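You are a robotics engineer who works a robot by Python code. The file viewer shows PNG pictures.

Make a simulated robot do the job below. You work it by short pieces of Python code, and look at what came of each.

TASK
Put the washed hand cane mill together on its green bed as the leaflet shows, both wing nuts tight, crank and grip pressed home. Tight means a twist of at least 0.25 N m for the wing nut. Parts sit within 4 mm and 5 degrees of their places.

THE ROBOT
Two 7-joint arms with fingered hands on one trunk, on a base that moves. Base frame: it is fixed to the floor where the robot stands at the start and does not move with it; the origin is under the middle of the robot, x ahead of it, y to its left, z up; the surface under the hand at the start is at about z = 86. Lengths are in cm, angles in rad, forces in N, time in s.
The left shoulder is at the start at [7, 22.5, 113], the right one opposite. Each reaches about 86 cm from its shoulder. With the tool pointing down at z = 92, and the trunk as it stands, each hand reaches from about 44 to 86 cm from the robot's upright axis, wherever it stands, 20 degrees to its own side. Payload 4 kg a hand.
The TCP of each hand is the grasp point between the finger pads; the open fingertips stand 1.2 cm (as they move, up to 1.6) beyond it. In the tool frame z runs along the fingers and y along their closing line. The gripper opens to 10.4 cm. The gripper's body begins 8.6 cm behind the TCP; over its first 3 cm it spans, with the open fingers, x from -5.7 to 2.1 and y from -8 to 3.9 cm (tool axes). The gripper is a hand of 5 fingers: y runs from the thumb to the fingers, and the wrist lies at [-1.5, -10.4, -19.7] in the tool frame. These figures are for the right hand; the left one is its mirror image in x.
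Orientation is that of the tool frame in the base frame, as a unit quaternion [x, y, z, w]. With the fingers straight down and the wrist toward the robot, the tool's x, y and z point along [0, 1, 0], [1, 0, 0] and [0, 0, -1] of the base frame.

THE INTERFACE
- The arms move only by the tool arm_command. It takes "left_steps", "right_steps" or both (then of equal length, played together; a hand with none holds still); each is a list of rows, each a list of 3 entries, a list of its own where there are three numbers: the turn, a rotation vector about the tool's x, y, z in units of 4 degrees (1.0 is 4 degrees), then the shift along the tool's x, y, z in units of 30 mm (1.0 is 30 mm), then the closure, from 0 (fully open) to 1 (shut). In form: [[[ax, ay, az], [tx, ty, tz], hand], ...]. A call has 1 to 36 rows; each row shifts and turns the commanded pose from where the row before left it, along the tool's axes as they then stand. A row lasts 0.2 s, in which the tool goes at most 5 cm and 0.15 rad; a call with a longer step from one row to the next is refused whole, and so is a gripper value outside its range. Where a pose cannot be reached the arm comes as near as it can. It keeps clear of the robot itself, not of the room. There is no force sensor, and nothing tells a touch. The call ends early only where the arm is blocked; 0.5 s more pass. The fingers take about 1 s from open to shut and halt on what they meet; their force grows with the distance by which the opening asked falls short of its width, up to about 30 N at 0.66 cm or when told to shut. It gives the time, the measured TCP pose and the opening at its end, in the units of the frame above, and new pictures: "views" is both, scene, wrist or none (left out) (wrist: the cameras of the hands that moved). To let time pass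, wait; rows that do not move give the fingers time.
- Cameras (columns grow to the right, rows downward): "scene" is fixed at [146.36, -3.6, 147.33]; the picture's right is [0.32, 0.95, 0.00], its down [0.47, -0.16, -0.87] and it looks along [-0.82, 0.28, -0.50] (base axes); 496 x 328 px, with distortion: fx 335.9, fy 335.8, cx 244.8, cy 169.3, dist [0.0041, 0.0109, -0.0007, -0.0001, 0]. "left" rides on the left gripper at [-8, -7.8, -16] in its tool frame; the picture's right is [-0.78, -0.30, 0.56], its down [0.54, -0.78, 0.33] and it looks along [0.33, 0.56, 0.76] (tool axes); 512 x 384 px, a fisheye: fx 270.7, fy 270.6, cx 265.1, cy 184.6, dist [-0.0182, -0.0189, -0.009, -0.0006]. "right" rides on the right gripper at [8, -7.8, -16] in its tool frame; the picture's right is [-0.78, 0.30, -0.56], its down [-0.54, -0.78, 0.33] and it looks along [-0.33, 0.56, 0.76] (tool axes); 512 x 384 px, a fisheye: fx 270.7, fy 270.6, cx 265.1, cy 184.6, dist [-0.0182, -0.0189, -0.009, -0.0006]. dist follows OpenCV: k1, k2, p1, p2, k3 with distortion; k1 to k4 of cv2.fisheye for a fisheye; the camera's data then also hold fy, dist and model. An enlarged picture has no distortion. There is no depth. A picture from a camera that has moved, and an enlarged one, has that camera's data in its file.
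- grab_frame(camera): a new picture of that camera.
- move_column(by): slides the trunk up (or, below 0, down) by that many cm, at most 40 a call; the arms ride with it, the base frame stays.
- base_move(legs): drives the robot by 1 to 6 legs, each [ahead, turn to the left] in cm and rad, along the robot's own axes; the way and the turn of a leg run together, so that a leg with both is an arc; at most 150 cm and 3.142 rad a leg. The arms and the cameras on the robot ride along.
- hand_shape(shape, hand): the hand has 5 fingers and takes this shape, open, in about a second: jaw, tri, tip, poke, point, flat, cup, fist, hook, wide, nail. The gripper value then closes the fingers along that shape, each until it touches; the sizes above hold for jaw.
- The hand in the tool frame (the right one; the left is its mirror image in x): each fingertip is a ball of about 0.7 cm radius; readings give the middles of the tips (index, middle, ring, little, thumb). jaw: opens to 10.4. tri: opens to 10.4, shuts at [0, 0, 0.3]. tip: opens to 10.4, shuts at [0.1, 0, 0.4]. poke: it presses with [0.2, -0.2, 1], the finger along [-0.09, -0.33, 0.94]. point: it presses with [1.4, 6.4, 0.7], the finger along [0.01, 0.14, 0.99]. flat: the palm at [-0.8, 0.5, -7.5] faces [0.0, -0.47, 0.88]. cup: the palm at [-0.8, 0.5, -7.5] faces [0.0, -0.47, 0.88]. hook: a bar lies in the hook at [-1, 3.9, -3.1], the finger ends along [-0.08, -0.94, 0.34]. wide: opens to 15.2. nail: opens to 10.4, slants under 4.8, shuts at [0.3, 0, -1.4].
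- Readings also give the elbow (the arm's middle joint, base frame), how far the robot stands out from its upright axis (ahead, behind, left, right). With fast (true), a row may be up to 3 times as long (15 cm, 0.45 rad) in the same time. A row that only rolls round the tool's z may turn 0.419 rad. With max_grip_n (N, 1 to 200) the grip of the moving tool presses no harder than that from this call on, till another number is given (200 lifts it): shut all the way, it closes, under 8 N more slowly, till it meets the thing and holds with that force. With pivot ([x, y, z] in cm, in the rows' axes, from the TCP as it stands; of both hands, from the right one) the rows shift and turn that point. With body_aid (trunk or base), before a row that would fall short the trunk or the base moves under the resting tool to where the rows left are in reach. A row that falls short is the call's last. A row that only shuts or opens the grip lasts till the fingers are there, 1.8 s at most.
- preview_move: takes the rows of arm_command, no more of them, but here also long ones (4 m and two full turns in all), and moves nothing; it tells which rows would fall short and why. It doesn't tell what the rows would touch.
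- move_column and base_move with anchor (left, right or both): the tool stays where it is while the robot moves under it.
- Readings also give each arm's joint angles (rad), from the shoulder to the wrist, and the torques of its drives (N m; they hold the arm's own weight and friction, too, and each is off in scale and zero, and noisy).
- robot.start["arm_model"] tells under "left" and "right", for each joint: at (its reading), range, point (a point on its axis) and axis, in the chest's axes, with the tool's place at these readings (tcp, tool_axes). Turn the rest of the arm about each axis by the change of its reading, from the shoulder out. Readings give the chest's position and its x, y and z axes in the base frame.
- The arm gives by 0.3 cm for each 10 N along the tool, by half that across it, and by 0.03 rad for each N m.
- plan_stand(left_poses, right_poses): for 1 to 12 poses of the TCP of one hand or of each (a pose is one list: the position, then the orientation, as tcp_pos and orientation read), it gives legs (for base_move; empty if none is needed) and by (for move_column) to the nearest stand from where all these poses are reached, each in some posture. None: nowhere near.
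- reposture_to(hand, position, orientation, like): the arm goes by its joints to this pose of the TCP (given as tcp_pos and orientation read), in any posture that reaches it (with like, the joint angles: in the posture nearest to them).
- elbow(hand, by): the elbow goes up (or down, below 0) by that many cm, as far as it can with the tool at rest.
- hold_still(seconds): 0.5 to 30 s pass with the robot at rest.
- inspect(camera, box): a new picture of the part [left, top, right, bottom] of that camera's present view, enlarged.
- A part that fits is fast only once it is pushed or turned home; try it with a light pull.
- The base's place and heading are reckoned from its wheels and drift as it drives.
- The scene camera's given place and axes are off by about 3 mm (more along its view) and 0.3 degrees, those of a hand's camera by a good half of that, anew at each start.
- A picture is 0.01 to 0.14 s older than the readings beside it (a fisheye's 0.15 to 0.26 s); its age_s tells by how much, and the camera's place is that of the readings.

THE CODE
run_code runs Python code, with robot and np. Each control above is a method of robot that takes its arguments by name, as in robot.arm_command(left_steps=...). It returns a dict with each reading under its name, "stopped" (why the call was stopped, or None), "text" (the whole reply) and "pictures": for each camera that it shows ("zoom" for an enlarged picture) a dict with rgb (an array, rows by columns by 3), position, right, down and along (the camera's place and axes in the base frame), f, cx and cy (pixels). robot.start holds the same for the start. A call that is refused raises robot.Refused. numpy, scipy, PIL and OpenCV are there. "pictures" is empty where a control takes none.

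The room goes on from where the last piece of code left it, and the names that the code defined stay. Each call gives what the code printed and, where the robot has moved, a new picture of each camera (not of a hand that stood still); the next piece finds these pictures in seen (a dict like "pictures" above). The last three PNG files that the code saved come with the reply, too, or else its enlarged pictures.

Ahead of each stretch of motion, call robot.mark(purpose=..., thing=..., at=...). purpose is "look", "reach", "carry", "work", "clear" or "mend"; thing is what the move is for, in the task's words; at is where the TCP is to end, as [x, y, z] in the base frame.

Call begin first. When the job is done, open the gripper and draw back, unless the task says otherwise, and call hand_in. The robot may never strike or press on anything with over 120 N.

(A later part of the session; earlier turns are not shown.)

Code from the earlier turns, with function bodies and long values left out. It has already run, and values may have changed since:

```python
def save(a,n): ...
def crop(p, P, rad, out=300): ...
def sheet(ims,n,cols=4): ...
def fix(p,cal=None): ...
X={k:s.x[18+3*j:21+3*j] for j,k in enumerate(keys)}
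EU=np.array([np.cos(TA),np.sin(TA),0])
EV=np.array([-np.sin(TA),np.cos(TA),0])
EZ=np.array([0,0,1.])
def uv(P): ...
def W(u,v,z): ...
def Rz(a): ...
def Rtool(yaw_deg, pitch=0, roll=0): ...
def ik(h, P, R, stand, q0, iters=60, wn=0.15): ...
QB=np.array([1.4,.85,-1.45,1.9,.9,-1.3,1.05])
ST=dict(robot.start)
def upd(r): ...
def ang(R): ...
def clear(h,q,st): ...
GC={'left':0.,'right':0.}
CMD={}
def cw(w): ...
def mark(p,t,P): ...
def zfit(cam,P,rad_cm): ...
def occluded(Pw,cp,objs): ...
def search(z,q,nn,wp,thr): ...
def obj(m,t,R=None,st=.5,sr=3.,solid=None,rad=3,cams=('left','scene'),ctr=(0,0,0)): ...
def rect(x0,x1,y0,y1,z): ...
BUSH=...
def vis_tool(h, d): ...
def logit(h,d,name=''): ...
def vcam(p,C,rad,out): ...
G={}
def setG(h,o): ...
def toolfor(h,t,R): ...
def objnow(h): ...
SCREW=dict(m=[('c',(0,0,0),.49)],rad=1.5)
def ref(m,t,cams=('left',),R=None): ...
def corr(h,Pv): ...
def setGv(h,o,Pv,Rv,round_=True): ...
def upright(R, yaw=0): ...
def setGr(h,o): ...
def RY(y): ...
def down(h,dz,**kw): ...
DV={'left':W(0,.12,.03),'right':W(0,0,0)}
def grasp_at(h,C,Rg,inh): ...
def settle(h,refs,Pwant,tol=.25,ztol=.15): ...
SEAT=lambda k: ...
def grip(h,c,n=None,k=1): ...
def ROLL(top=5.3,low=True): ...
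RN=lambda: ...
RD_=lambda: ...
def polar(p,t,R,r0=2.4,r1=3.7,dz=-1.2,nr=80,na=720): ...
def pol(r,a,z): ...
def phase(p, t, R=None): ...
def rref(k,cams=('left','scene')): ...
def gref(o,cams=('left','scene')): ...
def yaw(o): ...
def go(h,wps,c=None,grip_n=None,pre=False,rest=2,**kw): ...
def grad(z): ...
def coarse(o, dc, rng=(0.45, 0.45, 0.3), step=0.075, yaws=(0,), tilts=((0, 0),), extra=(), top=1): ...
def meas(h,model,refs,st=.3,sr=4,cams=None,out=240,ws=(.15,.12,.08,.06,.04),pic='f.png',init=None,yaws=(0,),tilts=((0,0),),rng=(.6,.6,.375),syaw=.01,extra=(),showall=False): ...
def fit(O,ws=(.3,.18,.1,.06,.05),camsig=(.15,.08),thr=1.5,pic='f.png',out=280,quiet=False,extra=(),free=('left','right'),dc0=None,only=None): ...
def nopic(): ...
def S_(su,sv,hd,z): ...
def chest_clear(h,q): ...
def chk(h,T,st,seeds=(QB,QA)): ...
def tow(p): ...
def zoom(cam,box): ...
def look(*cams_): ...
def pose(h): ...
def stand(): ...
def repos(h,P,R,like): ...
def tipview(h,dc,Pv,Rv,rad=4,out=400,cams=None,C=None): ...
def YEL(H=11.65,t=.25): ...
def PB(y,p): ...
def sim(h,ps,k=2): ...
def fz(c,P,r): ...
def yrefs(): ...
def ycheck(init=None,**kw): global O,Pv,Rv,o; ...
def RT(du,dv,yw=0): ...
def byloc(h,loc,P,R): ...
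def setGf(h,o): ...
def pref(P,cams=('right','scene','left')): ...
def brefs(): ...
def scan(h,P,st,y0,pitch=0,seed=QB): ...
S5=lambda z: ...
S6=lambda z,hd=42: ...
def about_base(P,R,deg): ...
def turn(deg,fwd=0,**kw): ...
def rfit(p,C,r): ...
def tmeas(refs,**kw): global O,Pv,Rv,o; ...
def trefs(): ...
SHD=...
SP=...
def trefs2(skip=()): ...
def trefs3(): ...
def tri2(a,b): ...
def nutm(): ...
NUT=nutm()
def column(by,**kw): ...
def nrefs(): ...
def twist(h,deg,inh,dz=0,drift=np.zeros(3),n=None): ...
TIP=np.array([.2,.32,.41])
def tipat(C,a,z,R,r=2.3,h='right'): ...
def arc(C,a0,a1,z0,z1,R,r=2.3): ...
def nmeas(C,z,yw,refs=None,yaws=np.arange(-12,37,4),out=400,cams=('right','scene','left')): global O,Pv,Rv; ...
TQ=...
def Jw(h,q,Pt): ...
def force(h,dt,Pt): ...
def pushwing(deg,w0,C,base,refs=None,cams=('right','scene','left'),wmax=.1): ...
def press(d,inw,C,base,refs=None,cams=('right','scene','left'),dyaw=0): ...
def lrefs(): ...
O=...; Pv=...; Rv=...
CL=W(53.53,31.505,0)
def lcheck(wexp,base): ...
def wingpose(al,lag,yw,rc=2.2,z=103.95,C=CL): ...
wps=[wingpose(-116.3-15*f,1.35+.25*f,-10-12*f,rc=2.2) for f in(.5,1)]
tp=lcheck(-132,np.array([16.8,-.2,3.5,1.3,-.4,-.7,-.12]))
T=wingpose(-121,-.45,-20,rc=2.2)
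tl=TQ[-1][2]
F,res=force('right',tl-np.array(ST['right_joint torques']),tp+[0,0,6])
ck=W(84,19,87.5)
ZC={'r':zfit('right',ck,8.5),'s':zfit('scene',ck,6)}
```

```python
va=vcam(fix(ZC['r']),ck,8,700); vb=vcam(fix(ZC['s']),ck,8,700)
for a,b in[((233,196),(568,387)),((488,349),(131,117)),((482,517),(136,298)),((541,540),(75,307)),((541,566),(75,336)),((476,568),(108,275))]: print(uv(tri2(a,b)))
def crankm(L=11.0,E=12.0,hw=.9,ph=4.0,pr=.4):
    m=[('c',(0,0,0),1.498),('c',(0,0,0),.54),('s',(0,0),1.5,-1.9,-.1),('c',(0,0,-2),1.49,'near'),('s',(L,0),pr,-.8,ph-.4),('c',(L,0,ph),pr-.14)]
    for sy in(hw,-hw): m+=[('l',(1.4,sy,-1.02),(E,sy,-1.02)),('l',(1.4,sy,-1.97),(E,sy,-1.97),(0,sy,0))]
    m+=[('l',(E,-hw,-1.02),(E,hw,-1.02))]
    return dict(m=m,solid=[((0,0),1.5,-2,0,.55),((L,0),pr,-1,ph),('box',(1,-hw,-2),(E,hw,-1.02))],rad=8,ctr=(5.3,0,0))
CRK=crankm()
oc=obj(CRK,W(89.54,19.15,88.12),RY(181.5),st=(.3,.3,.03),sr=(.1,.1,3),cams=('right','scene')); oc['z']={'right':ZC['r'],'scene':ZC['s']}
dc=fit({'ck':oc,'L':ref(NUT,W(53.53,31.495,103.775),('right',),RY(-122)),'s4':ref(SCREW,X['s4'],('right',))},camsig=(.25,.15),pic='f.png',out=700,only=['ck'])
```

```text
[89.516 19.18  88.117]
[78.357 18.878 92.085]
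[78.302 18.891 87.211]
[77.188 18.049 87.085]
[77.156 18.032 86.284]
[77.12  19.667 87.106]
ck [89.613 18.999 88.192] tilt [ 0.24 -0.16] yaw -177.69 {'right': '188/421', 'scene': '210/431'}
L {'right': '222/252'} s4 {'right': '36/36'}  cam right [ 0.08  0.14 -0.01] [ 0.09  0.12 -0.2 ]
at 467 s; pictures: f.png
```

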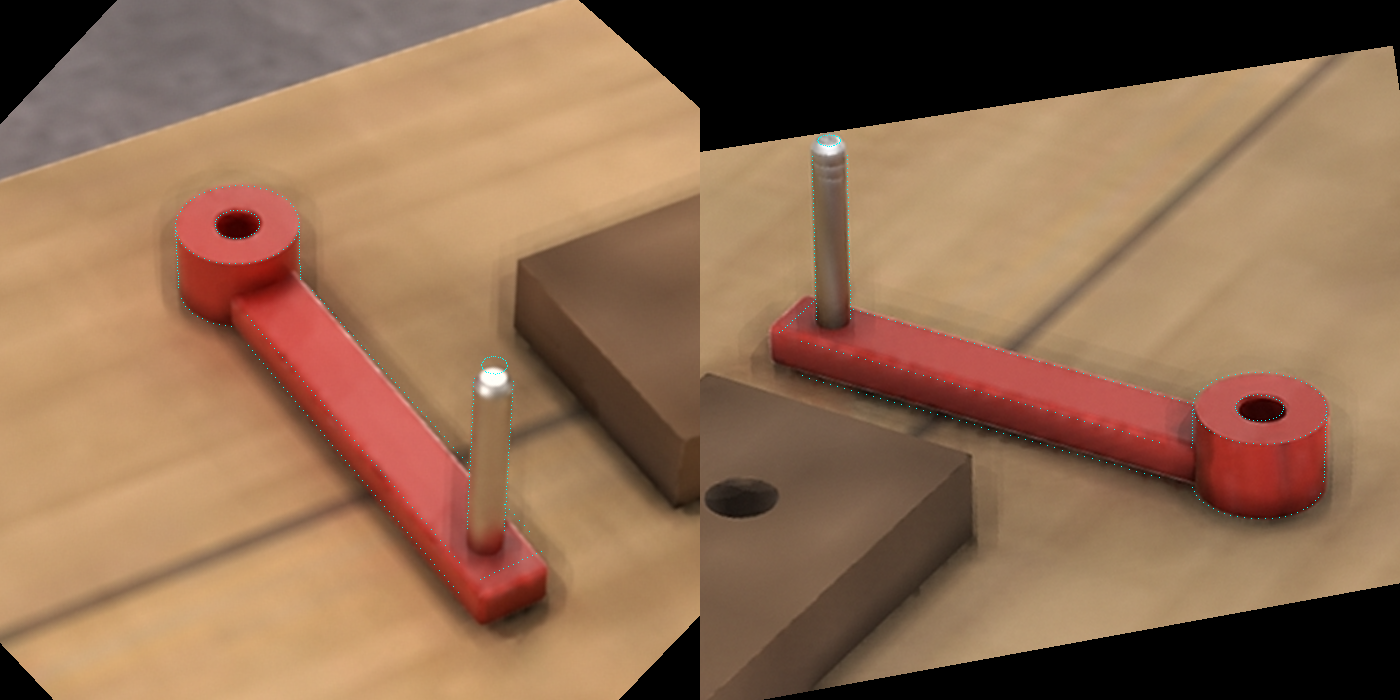

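```python
CRK=crankm(L=11.2,E=12.35,hw=.8,ph=3.97)
oc=obj(CRK,W(89.54,19.15,88.12),RY(181.5),st=(.3,.3,.03),sr=(.1,.1,3),cams=('right','scene')); oc['z']={'right':ZC['r'],'scene':ZC['s']}
dc=fit({'ck':oc,'L':ref(NUT,W(53.53,31.495,103.775),('right',),RY(-122)),'s4':ref(SCREW,X['s4'],('right',))},camsig=(.25,.15),pic='f.png',out=700,only=['ck'])
X['ck']=oc['t'].copy(); CKY=yaw(oc)
for hd,z in[(42,129),(42,122),(42,140),(32,129),(32,122)]:
    st=S_(11.98,4.37,hd,z); print('heading',hd,'z',z)
    chk('right',[('ck',(89.5,19.1,87.7),y) for y in(-90,-60,-30,0,30,60,90)]+[('grip',(90.3,32.1,91.5),y) for y in(-30,0,30)],st,(QB,))
    chk('right',[('D',(53.5,18.95,107),y) for y in(0,30,60,90,120,150,180)]+[('nutR',(53.3,9.0,104.3),y) for y in(-30,-3,(-3,-15,-15))]+[('pin',(53.5,7.75,112),y) for y in(-30,0,90,120,150)],st,(QB,))
```

```text
ck [89.505 19.143 88.134] tilt [ 0.18 -0.27] yaw -178.51 {'right': '278/422', 'scene': '282/428'}
L {'right': '216/252'} s4 {'right': '36/36'}  cam right [ 0.08 -0.05 -0.09] [ 0.13  0.13 -0.09]
heading 42 z 129
ck -90  | e8.8 mg0.01(j4) D 8 ch22 el[ 58  11 119]
ck -60  | e1.8 mg0.00(j4) D 7 ch21 el[ 57  11 118]
ck -30  | e0.0 mg0.68(j6) grip 9 ch24 el[ 62  -1 116]
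ck 0  | e0.0 mg0.96(j6) grip 10 ch26 el[ 63  -7 116]
ck 30  | e0.0 mg1.03(j4) grip 11 ch27 el[ 63 -11 117]
ck 60  | e0.0 mg0.81(j4) grip 12 ch27 el[ 63 -10 116]
ck 90  | e2.7 mg0.00(j4) grip 10 ch24 el[ 62   2 119]
grip -30  | e5.4 mg0.40(j4) grip 6 ch22 el[ 59  10 119]
grip 0  | e0.0 mg0.34(j4) grip 3 ch22 el[ 59   9 119]
grip 30  | e0.0 mg0.55(j4) grip 3 ch24 el[ 61   3 118]
D 0  | e0.0 mg0.13(j4) D 5 ch14 el[ 64  -3 136]
D 30  | e0.0 mg0.01(j4) D 5 ch12 el[ 65 -11 129]
D 60  | e0.0 mg0.02(j4) D 5 ch14 el[ 63 -19 125]
D 90  | e0.0 mg0.15(j4) D 5 ch14 el[ 62 -22 125]
D 120  | e0.0 mg0.34(j4) D 5 ch17 el[ 63 -20 125]
D 150  | e0.0 mg0.54(j4) D 5 ch23 el[ 64 -16 124]
D 180  | e0.0 mg0.44(j6) D 5 ch27 el[ 65 -11 125]
nutR -30  | e0.0 mg0.01(j4) postR 6 ch11 el[ 65  -7 135]
nutR -3  | e8.6 mg0.00(j4) postR 6 ch11 el[ 65 -14 129]
nutR (-3, -15, -15)  | e0.0 mg0.09(j4) postR 6 ch15 el[ 65 -13 133]
pin -30  | e2.0 mg0.00(j4) D 13 ch11 el[ 62 -11 143]
pin 0  | e11.8 mg0.00(j4) D 14 ch13 el[ 63 -18 136]
pin 90  | e0.5 mg0.00(j4) postR 15 ch11 el[ 53 -34 130]
pin 120  | e0.0 mg0.18(j4) postR 14 ch17 el[ 56 -31 129]
pin 150  | e0.0 mg0.34(j4) D 14 ch21 el[ 59 -27 128]
heading 42 z 122
ck -90  | e6.3 mg0.01(j4) D 6 ch23 el[ 59  11 116]
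ck -60  | e0.0 mg0.39(j4) postR 7 ch24 el[ 61   6 114]
ck -30  | e0.0 mg0.54(j6) grip 9 ch26 el[ 64  -3 113]
ck 0  | e0.0 mg0.83(j6) grip 10 ch28 el[ 64  -9 113]
ck 30  | e0.0 mg1.14(j6) grip 11 ch29 el[ 64 -12 113]
ck 60  | e0.0 mg0.98(j4) grip 12 ch29 el[ 64 -12 113]
ck 90  | e0.0 mg0.51(j4) grip 11 ch27 el[ 64  -5 112]
grip -30  | e3.5 mg0.40(j4) grip 4 ch23 el[ 59  10 116]
grip 0  | e0.0 mg0.60(j4) grip 3 ch24 el[ 62   6 115]
grip 30  | e0.0 mg0.73(j4) grip 3 ch25 el[ 63   1 114]
D 0  | e0.0 mg0.14(j4) D 5 ch13 el[ 62  -5 136]
D 30  | e0.0 mg0.03(j4) D 5 ch12 el[ 64 -12 129]
D 60  | e0.0 mg0.03(j4) D 5 ch14 el[ 64 -18 123]
D 90  | e0.0 mg0.16(j4) D 5 ch14 el[ 62 -21 121]
D 120  | e0.0 mg0.35(j4) D 5 ch17 el[ 63 -20 120]
D 150  | e0.0 mg0.54(j4) D 5 ch23 el[ 64 -15 119]
D 180  | e0.0 mg0.36(j6) D 5 ch27 el[ 65 -10 121]
nutR -30  | e0.1 mg0.00(j4) postR 6 ch11 el[ 62  -9 136]
nutR -3  | e9.4 mg0.00(j4) postR 7 ch12 el[ 63 -15 131]
nutR (-3, -15, -15)  | e0.0 mg0.10(j4) postR 6 ch15 el[ 63 -14 132]
pin -30  | e0.0 mg0.03(j4) D 14 ch10 el[ 59 -14 141]
pin 0  | e6.8 mg0.00(j4) D 15 ch10 el[ 61 -19 134]
pin 90  | e0.0 mg0.05(j4) postR 15 ch11 el[ 54 -32 123]
pin 120  | e0.0 mg0.23(j4) postR 14 ch17 el[ 57 -30 123]
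pin 150  | e0.0 mg0.38(j4) D 14 ch21 el[ 60 -26 122]
heading 42 z 140
ck -90  | e14.4 mg0.00(j4) D 12 ch20 el[ 56  10 126]
ck -60  | e7.5 mg0.00(j4) D 10 ch19 el[ 55  10 124]
ck -30  | e2.8 mg0.45(j4) grip 10 ch21 el[ 59   3 123]
ck 0  | e0.0 mg0.56(j4) grip 10 ch22 el[ 59  -1 122]
ck 30  | e0.0 mg0.58(j4) grip 11 ch23 el[ 60  -4 123]
ck 60  | e196.8 mg0.00(j1) postR 40 ch13 el[ 26   5 170]
ck 90  | e8.7 mg0.00(j4) grip 13 ch22 el[ 60   2 124]
grip -30  | e10.0 mg0.40(j4) grip 9 ch21 el[ 57   8 126]
grip 0  | e7.7 mg0.40(j4) grip 6 ch22 el[ 59   7 126]
grip 30  | e9.8 mg0.35(j4) grip 4 ch21 el[ 59   5 125]
D 0  | e0.0 mg0.11(j6) D 5 ch14 el[ 64  -5 132]
D 30  | e0.0 mg0.13(j4) D 5 ch12 el[ 63 -13 128]
D 60  | e0.0 mg0.13(j4) D 5 ch14 el[ 61 -19 130]
D 90  | e0.0 mg0.25(j4) D 5 ch14 el[ 61 -22 132]
D 120  | e0.0 mg0.43(j4) D 5 ch17 el[ 62 -20 132]
D 150  | e0.0 mg0.62(j4) D 5 ch23 el[ 63 -16 130]
D 180  | e0.0 mg0.55(j6) D 5 ch26 el[ 64 -10 131]
nutR -30  | e0.4 mg0.00(j6) postR 6 ch11 el[ 64 -10 131]
nutR -3  | e0.0 mg0.04(j4) postR 7 ch7 el[ 61 -17 126]
nutR (-3, -15, -15)  | e0.0 mg0.21(j4) postR 6 ch15 el[ 64 -13 133]
pin -30  | e0.0 mg0.01(j4) D 14 ch10 el[ 65  -9 140]
pin 0  | e9.1 mg0.00(j4) postR 13 ch11 el[ 63 -17 134]
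pin 90  | e0.0 mg0.04(j4) postR 15 ch11 el[ 54 -32 141]
pin 120  | e0.0 mg0.21(j4) postR 14 ch17 el[ 56 -30 139]
pin 150  | e0.0 mg0.37(j4) D 14 ch21 el[ 59 -27 137]
heading 32 z 129
ck -90  | e13.6 mg0.00(j4) D 9 ch21 el[ 55   8 120]
ck -60  | e6.5 mg0.00(j4) D 7 ch20 el[ 54   9 119]
ck -30  | e0.0 mg0.09(j4) D 8 ch20 el[ 56   7 118]
ck 0  | e0.0 mg0.73(j4) grip 10 ch23 el[ 59  -5 116]
ck 30  | e0.0 mg0.77(j4) grip 11 ch24 el[ 60  -9 116]
ck 60  | e0.0 mg0.44(j4) grip 12 ch23 el[ 60  -6 116]
ck 90  | e6.7 mg0.40(j4) grip 12 ch23 el[ 60  -6 116]
grip -30  | e10.2 mg0.40(j4) D 8 ch21 el[ 56   7 119]
grip 0  | e6.0 mg0.40(j4) grip 5 ch21 el[ 57   5 120]
grip 30  | e6.7 mg0.40(j4) grip 4 ch22 el[ 58   3 120]
D 0  | e0.0 mg0.27(j4) D 5 ch15 el[ 61  -5 137]
D 30  | e0.0 mg0.15(j4) D 5 ch14 el[ 63 -13 130]
D 60  | e0.0 mg0.16(j4) D 5 ch16 el[ 62 -19 125]
D 90  | e0.0 mg0.29(j4) D 5 ch16 el[ 61 -22 124]
D 120  | e0.0 mg0.48(j4) D 5 ch19 el[ 61 -20 123]
D 150  | e0.0 mg0.64(j6) D 5 ch25 el[ 62 -16 123]
D 180  | e0.0 mg0.40(j6) D 5 ch26 el[ 63 -11 125]
nutR -30  | e0.0 mg0.11(j7) postR 6 ch13 el[ 62  -9 136]
nutR -3  | e0.1 mg0.00(j4) postR 7 ch10 el[ 63 -15 132]
nutR (-3, -15, -15)  | e0.0 mg0.24(j4) postR 6 ch17 el[ 62 -13 135]
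pin -30  | e0.0 mg0.11(j4) D 14 ch12 el[ 59 -12 145]
pin 0  | e3.6 mg0.00(j4) D 14 ch11 el[ 60 -18 139]
pin 90  | e0.0 mg0.10(j4) postR 15 ch12 el[ 54 -34 128]
pin 120  | e0.0 mg0.29(j4) postR 14 ch17 el[ 56 -31 127]
pin 150  | e0.0 mg0.46(j4) D 14 ch23 el[ 59 -26 126]
heading 32 z 122
ck -90  | e11.3 mg0.00(j4) postR 7 ch21 el[ 56   9 116]
ck -60  | e4.1 mg0.00(j4) postR 5 ch21 el[ 55   9 115]
ck -30  | e0.0 mg0.59(j4) grip 9 ch23 el[ 60   0 113]
ck 0  | e0.0 mg0.86(j6) grip 10 ch25 el[ 61  -7 112]
ck 30  | e0.0 mg0.94(j4) grip 11 ch26 el[ 61 -11 112]
ck 60  | e0.0 mg0.71(j4) grip 12 ch25 el[ 61  -9 112]
ck 90  | e3.6 mg0.40(j4) grip 12 ch24 el[ 61  -6 113]
grip -30  | e8.5 mg0.40(j4) D 6 ch22 el[ 57   7 116]
grip 0  | e3.7 mg0.40(j4) grip 4 ch22 el[ 58   6 116]
grip 30  | e171.8 mg0.00(j1) postR 31 ch13 el[ 26   2 152]
D 0  | e0.0 mg0.28(j4) D 5 ch15 el[ 59  -7 137]
D 30  | e0.0 mg0.16(j4) D 5 ch14 el[ 62 -14 130]
D 60  | e0.0 mg0.17(j4) D 5 ch16 el[ 62 -19 123]
D 90  | e0.0 mg0.30(j4) D 5 ch16 el[ 61 -21 121]
D 120  | e0.0 mg0.49(j4) D 5 ch19 el[ 62 -19 119]
D 150  | e0.0 mg0.55(j6) D 5 ch25 el[ 63 -15 119]
D 180  | e0.0 mg0.33(j6) D 5 ch26 el[ 63 -10 122]
nutR -30  | e0.0 mg0.14(j4) postR 6 ch13 el[ 59 -10 138]
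nutR -3  | e1.1 mg0.00(j4) postR 7 ch10 el[ 61 -16 133]
nutR (-3, -15, -15)  | e0.0 mg0.24(j4) postR 6 ch16 el[ 60 -15 134]
pin -30  | e0.0 mg0.16(j4) D 14 ch12 el[ 55 -15 143]
pin 0  | e0.0 mg0.01(j4) postR 14 ch9 el[ 58 -21 137]
pin 90  | e0.0 mg0.16(j4) postR 15 ch12 el[ 55 -32 123]
pin 120  | e0.0 mg0.34(j4) postR 14 ch17 el[ 57 -30 122]
pin 150  | e0.0 mg0.45(j6) D 14 ch23 el[ 60 -25 122]
at 467 s; pictures: f.png
```

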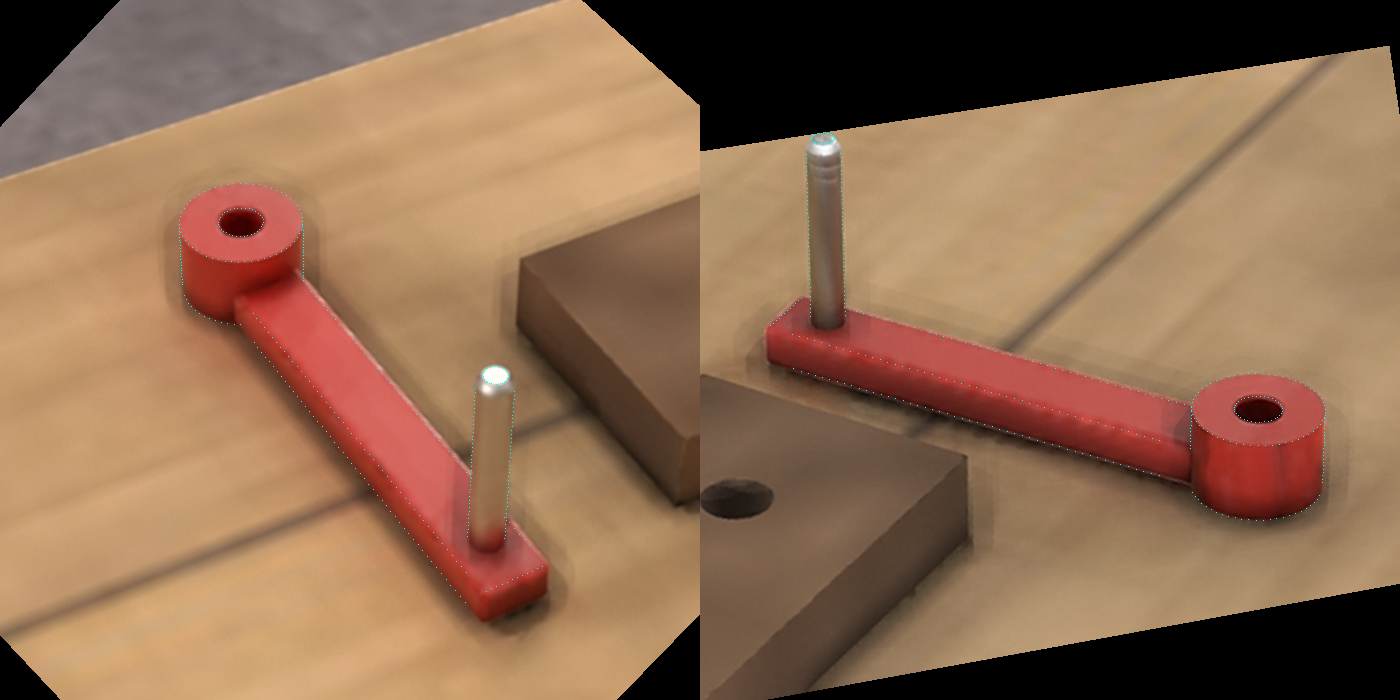

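```python
st=stand(); qn=np.array(ST['right_joint angles']); res=[]
for yw in(-35,-25,-15):
  for pt in(0,-10,-20):
    for rl in(0,-10,-20,-28):
        w=[]
        for P_ in[(54.6,9.2,104.0),(51.6,9.9,104.0),(54.6,9.2,107.5)]:
            R=Rtool(yw,pt,rl); q,err,mg,pts=ik('right',W(*P_)-R@TIP,R,st,qn,iters=40); w.append((mg.min() if err<.1 else -err,mg.argmin()+1,chest_clear('right',q),clear('right',q,st)[1]))
        w=np.array(w); res.append((round(w[:,0].min(),2),int(w[w[:,0].argmin(),1]),round(w[:,2].min()),w[:,3].min(),yw,pt,rl))
for r in sorted(res,reverse=True)[:20]: print(r)
```

```text
(np.float64(0.24), 6, 19, np.float64(5.7), -35, -20, -20)
(np.float64(0.23), 6, 19, np.float64(4.3), -15, -20, -28)
(np.float64(0.23), 6, 18, np.float64(5.1), -35, -10, -20)
(np.float64(0.23), 4, 18, np.float64(5.6), -25, -20, -20)
(np.float64(0.22), 6, 20, np.float64(4.6), -35, -20, -28)
(np.float64(0.22), 6, 20, np.float64(4.4), -25, -20, -28)
(np.float64(0.22), 6, 18, np.float64(3.5), -25, 0, -28)
(np.float64(0.22), 6, 17, np.float64(4.2), -15, -10, -28)
(np.float64(0.22), 6, 16, np.float64(3.8), -15, 0, -28)
(np.float64(0.22), 4, 16, np.float64(4.7), -25, 0, -20)
(np.float64(0.21), 7, 17, np.float64(4.4), -35, 0, -20)
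(np.float64(0.21), 6, 19, np.float64(4.0), -25, -10, -28)
(np.float64(0.21), 6, 19, np.float64(4.0), -35, -10, -28)
(np.float64(0.21), 6, 18, np.float64(3.3), -35, 0, -28)
(np.float64(0.21), 4, 17, np.float64(5.2), -25, -10, -20)
(np.float64(0.2), 4, 17, np.float64(5.5), -15, -20, -20)
(np.float64(0.17), 4, 15, np.float64(5.4), -15, -10, -20)
(np.float64(0.15), 4, 13, np.float64(5.0), -15, 0, -20)
(np.float64(0.14), 4, 16, np.float64(6.7), -35, -20, -10)
(np.float64(0.14), 4, 15, np.float64(6.5), -35, -10, -10)
at 467 s; pictures: none, as the robot has not moved
```

```python
def wingpose(al,lag,R,rc=2.2,z=103.95,C=CL):
    e=np.cos(np.radians(al))*EU+np.sin(np.radians(al))*EV; n=np.cross(e,EZ)
    return (np.r_[C[:2],z]+rc*e+(lag-.6)*n-R@TIP-DV['right'],R)
DV['right']=W(-.05,-.1,.28)-W(0,0,0); Rr=Rtool(-25,-10,-20); CR=W(53.505,11.512,0)
T=wingpose(-93,-.85,Rr,rc=2.3,z=104.0,C=CR)
wps=[(W(55,17,110.5),Rtool(-22,-8,-16)),(T[0]+[0,0,3.5]+.5*EU,Rr),T]
ps=go('right',wps,pre=True,rc=2); sim('right',ps)
mark('work','wing nut',T[0])
go('right',wps,rc=2,endslow=.5)
def rrefs(): return {'s4':ref(SCREW,X['s4'],('left',)),'s3':ref(SCREW,X['s3'],('left','right')),'bN':ref(BUSH,W(49.87,23.61,103.4),('left','right')),'nL':ref(NUT,W(53.53,31.493,103.775),('left',),RY(-122))}
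nmeas(CR,103.78,86.9,refs=rrefs(),yaws=(-4,0,4))
tp=Pv+Rv@np.array(ST['right_fingertips'][0]); print('tip in nut frame',(O['o']['R'].T@(tp-O['o']['t'])).round(2)); bR=np.array(ST['right_joint torques'])
```

```text
11 every row is in reach
min margin (np.float64(0.22), np.int64(6), array([ 55.,  15., 110.])) min clearance ('D', np.float64(5.2), array([ 55.,   9., 104.])) end q [ 1.94  0.77 -2.15  2.25  1.56 -1.73  2.44] el [ 64.  -8. 137.]
r tcp [ 54.52   9.31 104.39] ang [-25.1 -16.6 -13.5] w 0.0 el [ 64.  -8. 138.] read-cmd [-0.13  0.02  0.17] rows 12
held [ 53.511  11.509 103.777] tilt [-0.29 -0.04] yaw 87.3 {'o': ['176/253', '111/233', '181/240'], 's4': ['36/36'], 's3': ['36/36', '0/36'], 'bN': ['131/146', '124/145'], 'nL': ['176/245']}
vision tool [ 54.457   9.158 104.63 ] ang [-24.93 -16.44 -13.72] | vis-read [-0.06 -0.16  0.24] vis-cmd [-0.19 -0.14  0.41]
 in hand [ 2.02 -1.68  0.5 ]
tip r 2.41 angle -67.4 dz 0.53 [0.21, -0.01, 0.28] [12.72, -2.32, 2.84, 2.11, -0.12, -0.6, -0.12]
tip in nut frame [-2.18 -1.04  0.52]
at 470 s; pictures: scene, right, f.png
```

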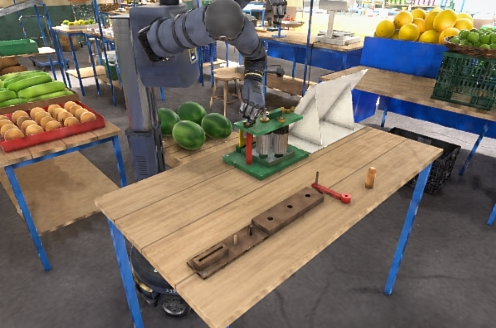

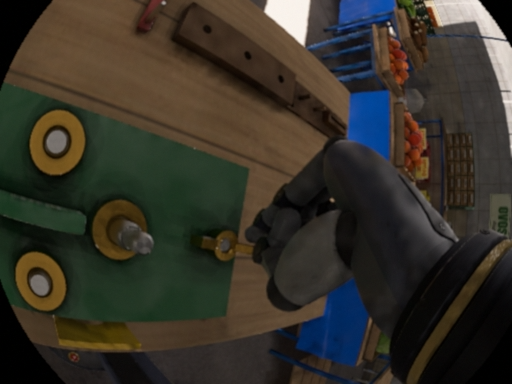

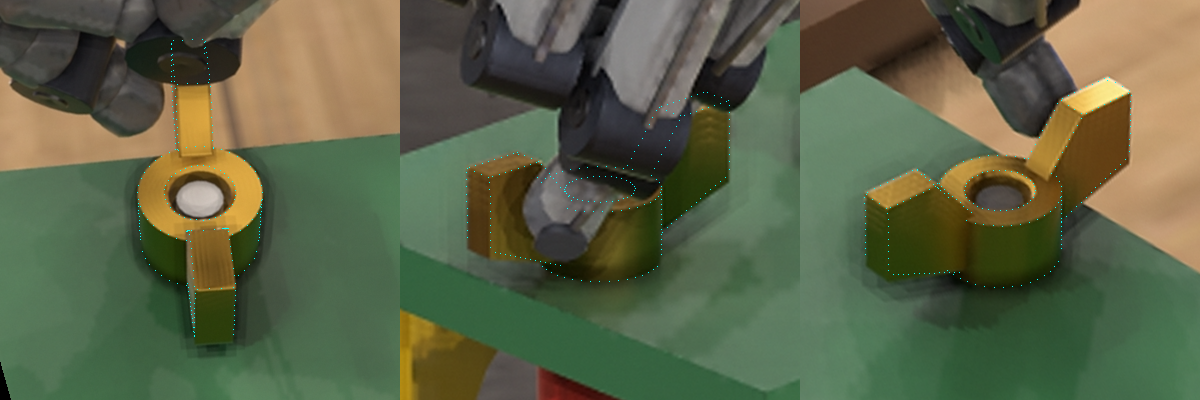

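```python
wps=[wingpose(-93,-.6,Rr,rc=2.3,z=103.65,C=CR),wingpose(-93,.8,Rr,rc=2.3,z=103.65,C=CR),wingpose(-104,1.5,Rr,rc=2.3,z=103.65,C=CR)]
mark('work','wing nut',wps[-1][0])
go('right',wps,vmax=.45,rc=.4)
nmeas(CR,103.78,86.9,refs=rrefs(),yaws=np.arange(-24,5,4))
tp=Pv+Rv@np.array(ST['right_fingertips'][0]); print('tip in nut frame',(O['o']['R'].T@(tp-O['o']['t'])).round(2))
F,res=force('right',np.array(ST['right_joint torques'])-bR,tp); print('force',(Rv.T@F).round(1),'res',res.round(2),'twist Nm',(np.cross(tp-O['o']['t'],F)[2]/100).round(2))
```

```text
r tcp [ 53.18   9.79 104.1 ] ang [-25.1 -15.7 -13.3] w 0.0 el [ 64.  -6. 138.] read-cmd [1.29 0.13 0.23] rows 11
held [ 53.499  11.524 103.794] tilt [-0.16  0.04] yaw 85.0 {'o': ['187/253', '103/233', '192/241'], 's4': ['36/36'], 's3': ['36/36', '0/36'], 'bN': ['133/146', '121/144'], 'nL': ['181/246']}
vision tool [ 53.188   9.835 104.267] ang [-24.88 -15.49 -13.31] | vis-read [0.01 0.05 0.17] vis-cmd [1.3  0.18 0.39]
 in hand [ 1.75 -0.35 -0.03]
tip r 2.17 angle -79.3 dz -0.13 [0.05, 0.92, 0.47] [6.95, -4.92, 3.65, 9.06, 4.77, 3.11, -0.68]
tip in nut frame [-2.09 -0.59 -0.13]
force [ -8.5 -23.3   9.6] res [ 0.02 -0.11 -0.    0.26 -0.02 -0.03  0.12] twist Nm -0.57
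at 472 s; pictures: scene, right, left, f.png
```

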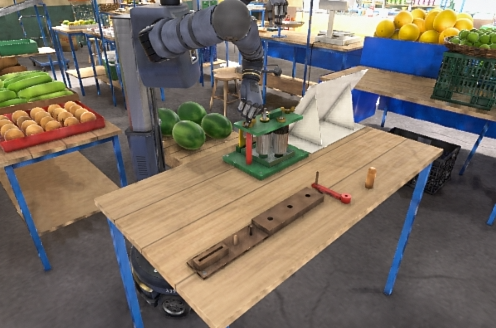

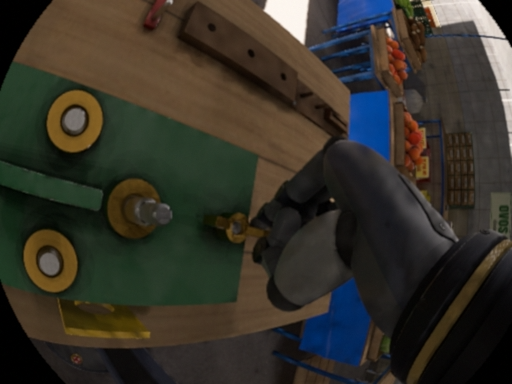

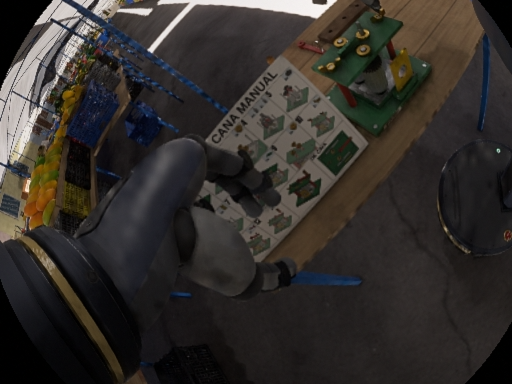

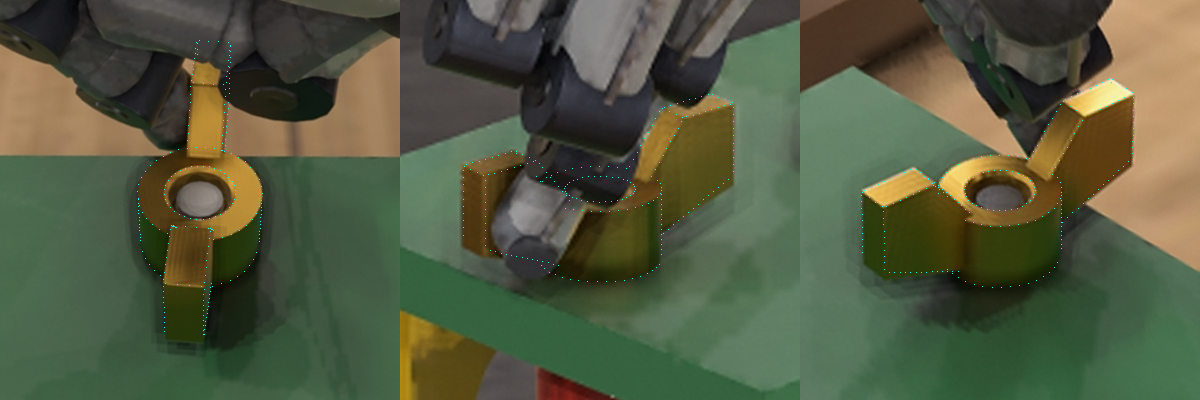

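```python
T1=wingpose(-95,-.8,Rr,rc=2.35,z=103.8,C=CR)
DV['right']=W(-.1,0,.3)-W(0,0,0)
Rg=Rtool(55); Tc=grasp_at('right',X['ck'],Rg,(0,.1,-.45))
mark('clear','wing nut',T1[0]+[0,0,4])
go('right',[T1],vmax=1.0,rest=0)
wps=[(T1[0]+[0,0,4]+1.5*EU,Rr),(W(70,11,106),Rtool(0)),(Tc+[0,0,9],Rtool(50)),(Tc+[0,0,5],Rg)]
ps=go('right',wps,pre=True); sim('right',ps)
mark('reach','crank',Tc)
go('right',wps,rest=0)
upd(robot.hand_shape(shape='tri',hand='right')); GC['right']=0
O,Pv,Rv=meas('right',CRK,{},init=(X['ck'],RY(181.5)),st=.01,sr=.3,cams=('right','scene'),out=600,rng=(.45,.45,.3))
print(ST['right_fingertips'],ST['right_joint torques'])
```

```text
r tcp [ 54.64   9.33 104.15] ang [-25.2 -16.6 -13.8] w 0.0 el [ 64.  -8. 138.] read-cmd [0.13 0.12 0.13] rows 6
19 every row is in reach
min margin (np.float64(0.25), np.int64(6), array([ 58.,   9., 108.])) min clearance ('D', np.float64(5.7), array([ 55.,   9., 105.])) end q [ 1.4   0.87 -1.89  1.01  1.85 -0.49 -0.19] el [ 65. -10. 125.]
r tcp [89.47 18.98 92.56] ang [54.5  0.   0. ] w 0.0 el [ 65. -11. 125.] read-cmd [-0.08 -0.08  0.18] rows 17
held [89.406 19.273 88.058] tilt [ 0.32 -0.54] yaw -178.5 {'o': ['171/429', '277/428']}
vision tool [89.535 19.068 92.637] ang [54.79  0.41 -0.29] | vis-read [0.05 0.12 0.06] vis-cmd [-0.01  0.01  0.25]
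 in hand [0.26 0.09 4.58]
[[0.81, 5.66, 0.36], [-1.06, 5.45, 0.5], [-2.53, -0.71, -5.46], [-3.66, -0.85, -6.17], [-0.04, -5.73, 0.17]] [17.67, 0.9, 3.78, 1.39, 0.05, 0.78, -0.07]
at 479 s; pictures: scene, right, left, f.png
```

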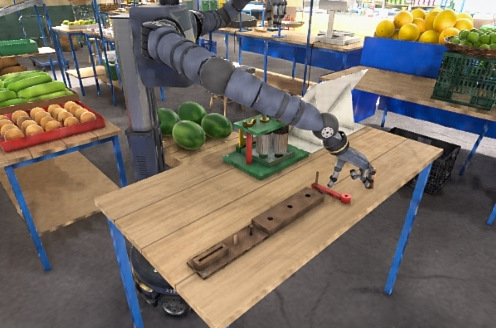

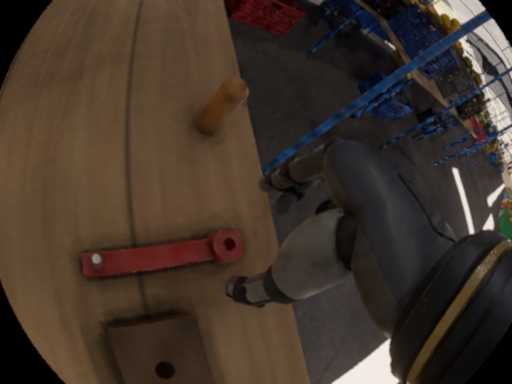

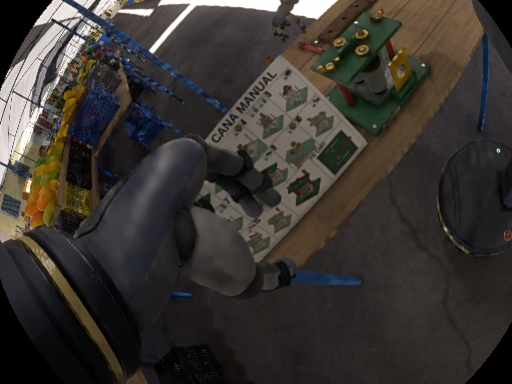

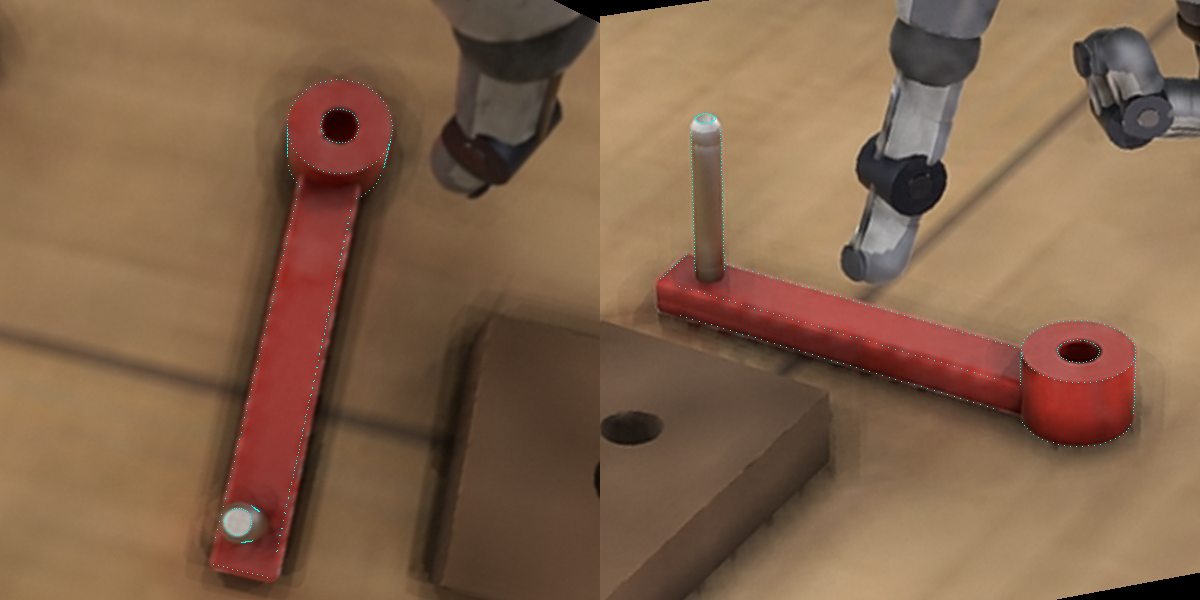

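```python
O,Pv,Rv=meas('right',CRK,{},init=(X['ck'],RY(181.5)),st=.01,sr=.3,cams=('right','scene'),out=600,rng=(.45,.45,.3),pic=None)
P,R=CMD['right']; d=Rv.T@(O['o']['t']-Pv)-np.array([0.0,.1,-.42]); T=P+R@d
go('right',[(T+[0,0,1.5],R),(T,R)],c=cw(4.5),vmax=1.4,endslow=.6,cspan=(0,.55))
O,Pv,Rv=meas('right',CRK,{},init=(X['ck'],RY(181.5)),st=.01,sr=.3,cams=('right','scene'),out=600,rng=(.3,.3,.15))
print(ST['right_fingertips'],ST['right_joint torques'])
```

```text
held [89.406 19.273 88.058] tilt [ 0.33 -0.51] yaw -178.5 {'o': ['167/429', '277/428']}
vision tool [89.535 19.059 92.641] ang [54.8   0.4  -0.19] | vis-read [0.05 0.11 0.06] vis-cmd [-0.01 -0.    0.26]
 in hand [0.26 0.09 4.58]
r tcp [89.16 19.18 87.53] ang [54.5  0.3  0.2] w 4.43 el [ 64.  -9. 122.] read-cmd [-0.17 -0.02  0.15] rows 9
held [89.51  19.139 88.204] tilt [0.35 0.2 ] yaw -178.5 {'o': ['160/423', '240/429']}
vision tool [89.314 19.196 87.502] ang [53.87  1.43  0.95] | vis-read [ 0.15  0.01 -0.03] vis-cmd [-0.01 -0.01  0.12]
 in hand [-0.2   0.09 -0.7 ]
[[0.91, 2.97, 0.38], [-0.75, 2.91, 0.39], [-2.52, -0.72, -5.63], [-3.6, -0.91, -6.22], [-0.04, -3.0, 0.34]] [18.19, 2.55, 3.1, 1.76, 0.07, 0.77, -0.06]
at 481 s; pictures: scene, right, f.png
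```

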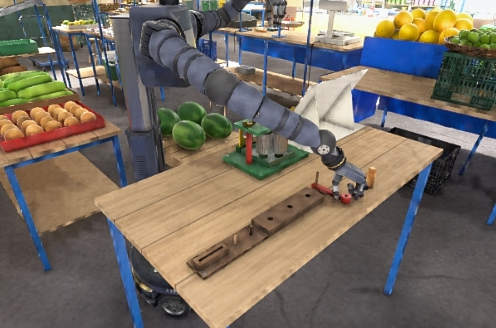

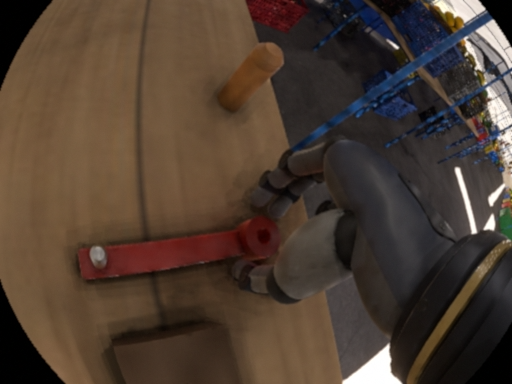

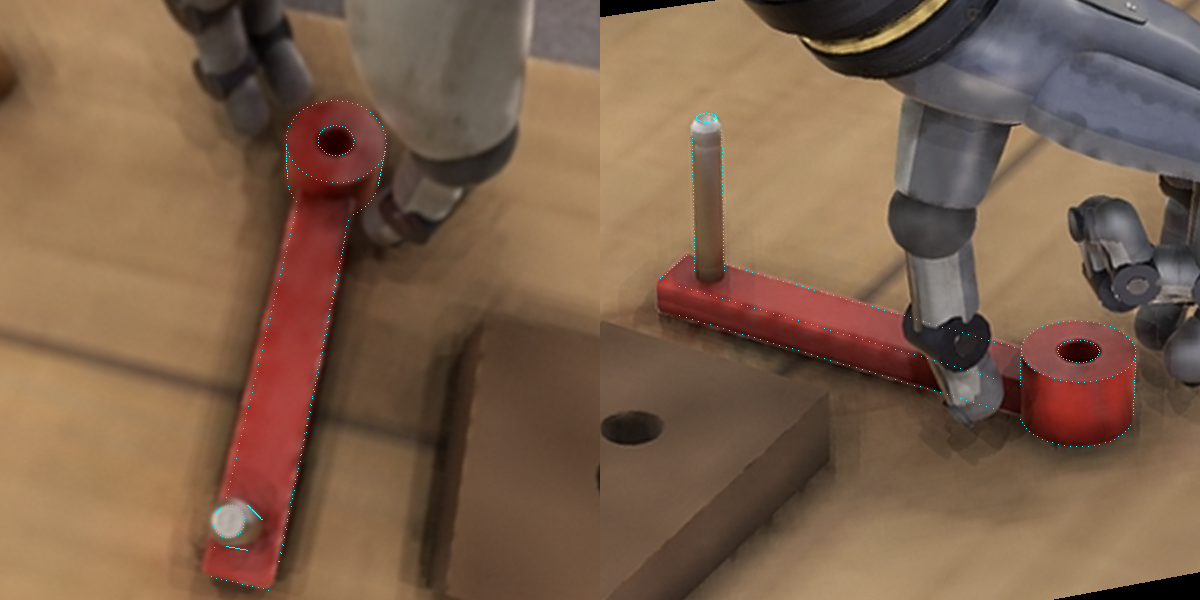

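```python
HUB=dict(m=[('c',(0,0,0),1.498),('c',(0,0,0),.54),('s',(0,0),1.5,-1.9,-.1),('c',(0,0,-2),1.49,'near')]+[('l',(1.4,sy,-1.02),(4,sy,-1.02)) for sy in(.8,-.8)],solid=CRK['solid'],rad=3,ctr=(.5,0,-.8))
P,R=CMD['right']; T=P+R@np.array([-.22,0,-.05])
go('right',[(T,R)],c=cw(3.9),rest=0)
grip('right',1,24,k=2); t0=np.array(ST['right_joint torques'])
P,R=CMD['right']
mark('carry','crank',W(53.5,18.95,109.3))
go('right',[(P+[0,0,3],R)],vmax=1.5,rest=3)
O,Pv,Rv=meas('right',CRK,{},init=(X['ck']+[0,0,3],RY(181.5)),st=.3,sr=5,syaw=5,cams=('right','scene'),out=600,rng=(.45,.45,.45),tilts=[(a,b) for a in(0,-3,-6,-10,-14) for b in(0,-4,4)],yaws=(-4,0,4))
print(ST['right_fingertips'],t0,ST['right_joint torques'])
```

```text
r tcp [89.43 19.05 87.69] ang [54.5  0.1  0.2] w 3.87 el [ 64.  -9. 122.] read-cmd [-0.08 -0.03  0.26] rows 1
r grip w 2.22 tips [[0.86, 1.81, 0.45], [-0.93, 1.82, 0.41], [0.06, -1.88, 0.27]] read-cmd [-0.08 -0.02  0.24]
r tcp [89.37 18.99 90.7 ] ang [54.4  0.1  0.2] w 2.06 el [ 65. -10. 124.] read-cmd [-0.14 -0.09  0.27] rows 8
held [89.524 19.403 91.056] tilt [-3.83  1.67] yaw -173.9 {'o': ['127/427', '271/429']}
vision tool [89.316 19.214 90.825] ang [54.95  0.36  0.16] | vis-read [-0.05  0.22  0.13] vis-cmd [-0.19  0.13  0.39]
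 in hand [-0.06  0.28 -0.23]
[[1.03, 1.7, 0.31], [-0.77, 1.8, 0.25], [-2.53, -0.48, -6.57], [-3.68, -0.46, -6.98], [0.08, -1.8, 0.24]] [18.01  2.22  3.37  1.96  0.09  0.79 -0.09] [17.68, 1.18, 4.14, 1.36, 0.13, 0.86, -0.06]
at 485 s; pictures: scene, right, f.png
```

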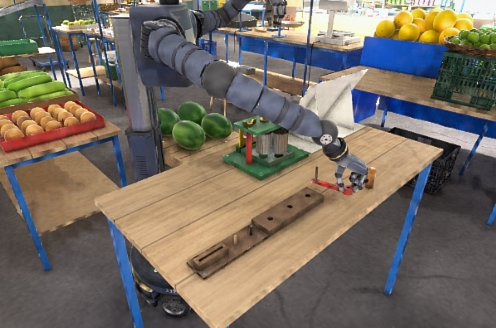

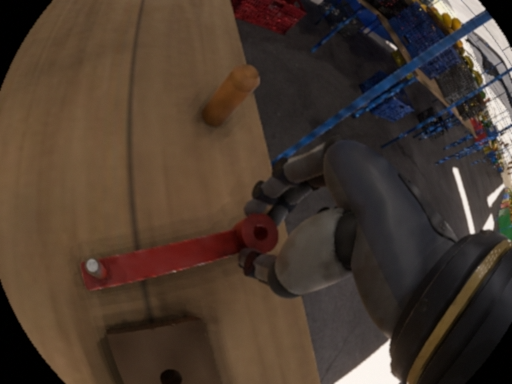

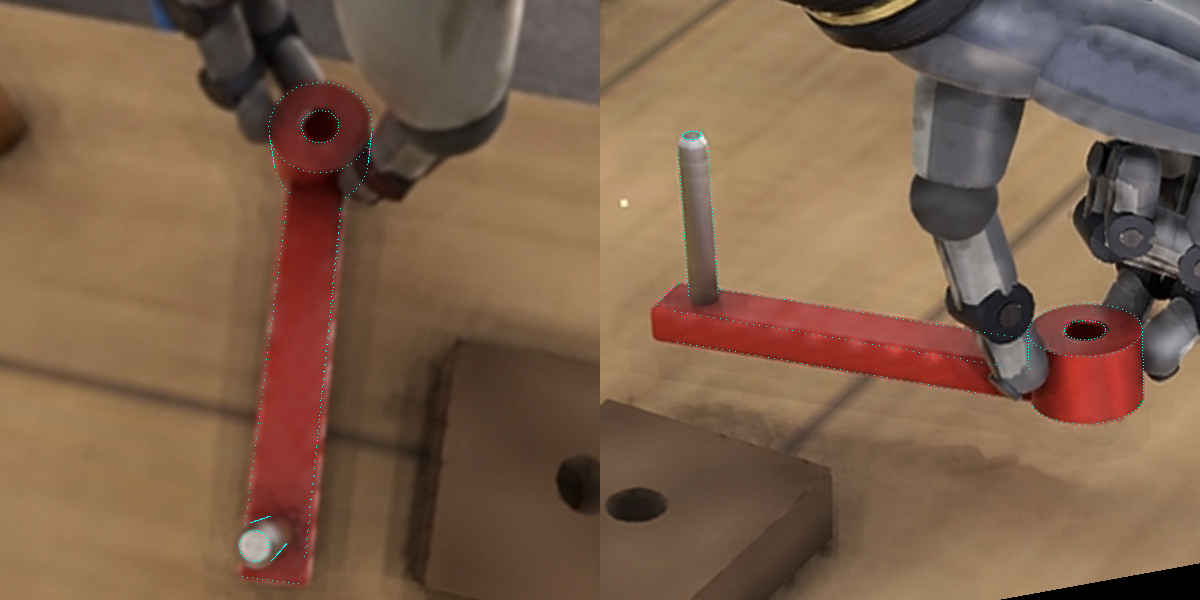

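```python
o=O['o']; setGf('right',o); P,R=CMD['right']
Tp=toolfor('right',W(53.5,18.95,110.6),RY(-90)); print(ang(Tp[1]))
wps=[(P+[0,0,14]-1*EU,Rz(np.radians(15))@R),(W(70,17.5,113),Rz(np.radians(-25))@Tp[1]),(Tp[0]+[0,0,2.5],Tp[1]),Tp]
ps=go('right',wps,pre=True,vmax=3.6); sim('right',ps)
print([uv(p+r@(G['right'][0]+G['right'][1]@np.array([12.3,0,-2]))).round(0) for p,r in ps[::2]])
mark('carry','crank',Tp[0]-[0,0,3.3])
go('right',wps,vmax=3.6,endslow=.6,rest=3)
def crefs(): return {'s4':ref(SCREW,X['s4'],('left',)),'s3':ref(SCREW,X['s3'],('left','right')),'bN':ref(BUSH,W(49.87,23.61,103.4),('left','right')),'nL':ref(NUT,W(53.53,31.493,103.775),('left',),RY(-122)),'nR':ref(NUT,W(53.505,11.515,103.78),('right',),RY(85))}
def cmeas(extra_refs={},**kw):
    global O,o,Pv,Rv
    k=dict(st=.3,sr=5,syaw=5,cams=('right','scene','left'),out=480,rng=(.45,.45,.45),tilts=[(a,b) for a in(0,-3,3) for b in(0,-3,-6,-10)],yaws=(-3,0,3)); k.update(kw)
    r=crefs(); r.update(extra_refs); O,Pv,Rv=meas('right',CRK,r,**k); o=O['o']; print('hub bottom',uv(o['t']-2*o['R'][:,2]).round(2),ST['right_fingertips'],ST['right_joint torques'])
cmeas({'D':obj(SHD,SP['D'],st=.15,sr=.2,cams=('left','scene'))}); print('D',uv(O['D']['t']))
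```

```text
[139.004  -2.065  -3.633]
20 every row is in reach
min margin (np.float64(0.53), np.int64(4), array([ 54.,  19., 110.])) min clearance ('D', np.float64(8.0), array([ 54.,  19., 110.])) end q [ 1.53  1.07 -1.52  1.99  2.07 -1.2  -0.84] el [ 64. -17. 129.]
[array([77., 18., 89.]), array([77., 17., 94.]), array([ 77.,  15., 101.]), array([ 73.,  12., 105.]), array([ 69.,   9., 108.]), array([ 65.,   7., 111.]), array([ 61.,   6., 111.]), array([ 56.,   6., 111.]), array([ 54.,   7., 109.])]
r tcp [ 53.63  19.03 110.21] ang [138.8  -1.9  -3.6] w 2.07 el [ 64. -17. 131.] read-cmd [-0.16  0.17  0.24] rows 22
held [ 53.537  18.959 110.649] tilt [-1.39 -0.59] yaw -93.8 {'o': ['143/426', '119/417', '55/436'], 's4': ['36/36'], 's3': ['36/36', '24/36'], 'bN': ['132/146', '73/115'], 'nL': ['176/245'], 'nR': ['78/148'], 'D': ['103/130', '94/130']}
vision tool [ 53.61   19.066 110.255] ang [138.96  -1.83  -3.58] | vis-read [-0.02  0.03  0.04] vis-cmd [-0.19  0.21  0.29]
 in hand [ 0.16 -0.02 -0.38]
hub bottom [ 53.59  18.98 108.65] [[0.85, 1.69, 0.37], [-0.84, 1.75, 0.31], [-2.53, -0.48, -6.57], [-3.68, -0.46, -6.98], [0.19, -1.84, 0.31]] [13.69, -1.23, 5.35, 2.41, 0.68, 0.44, -0.08]
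D [ 53.46   18.97  107.332]
at 489 s; pictures: scene, right, f.png
```

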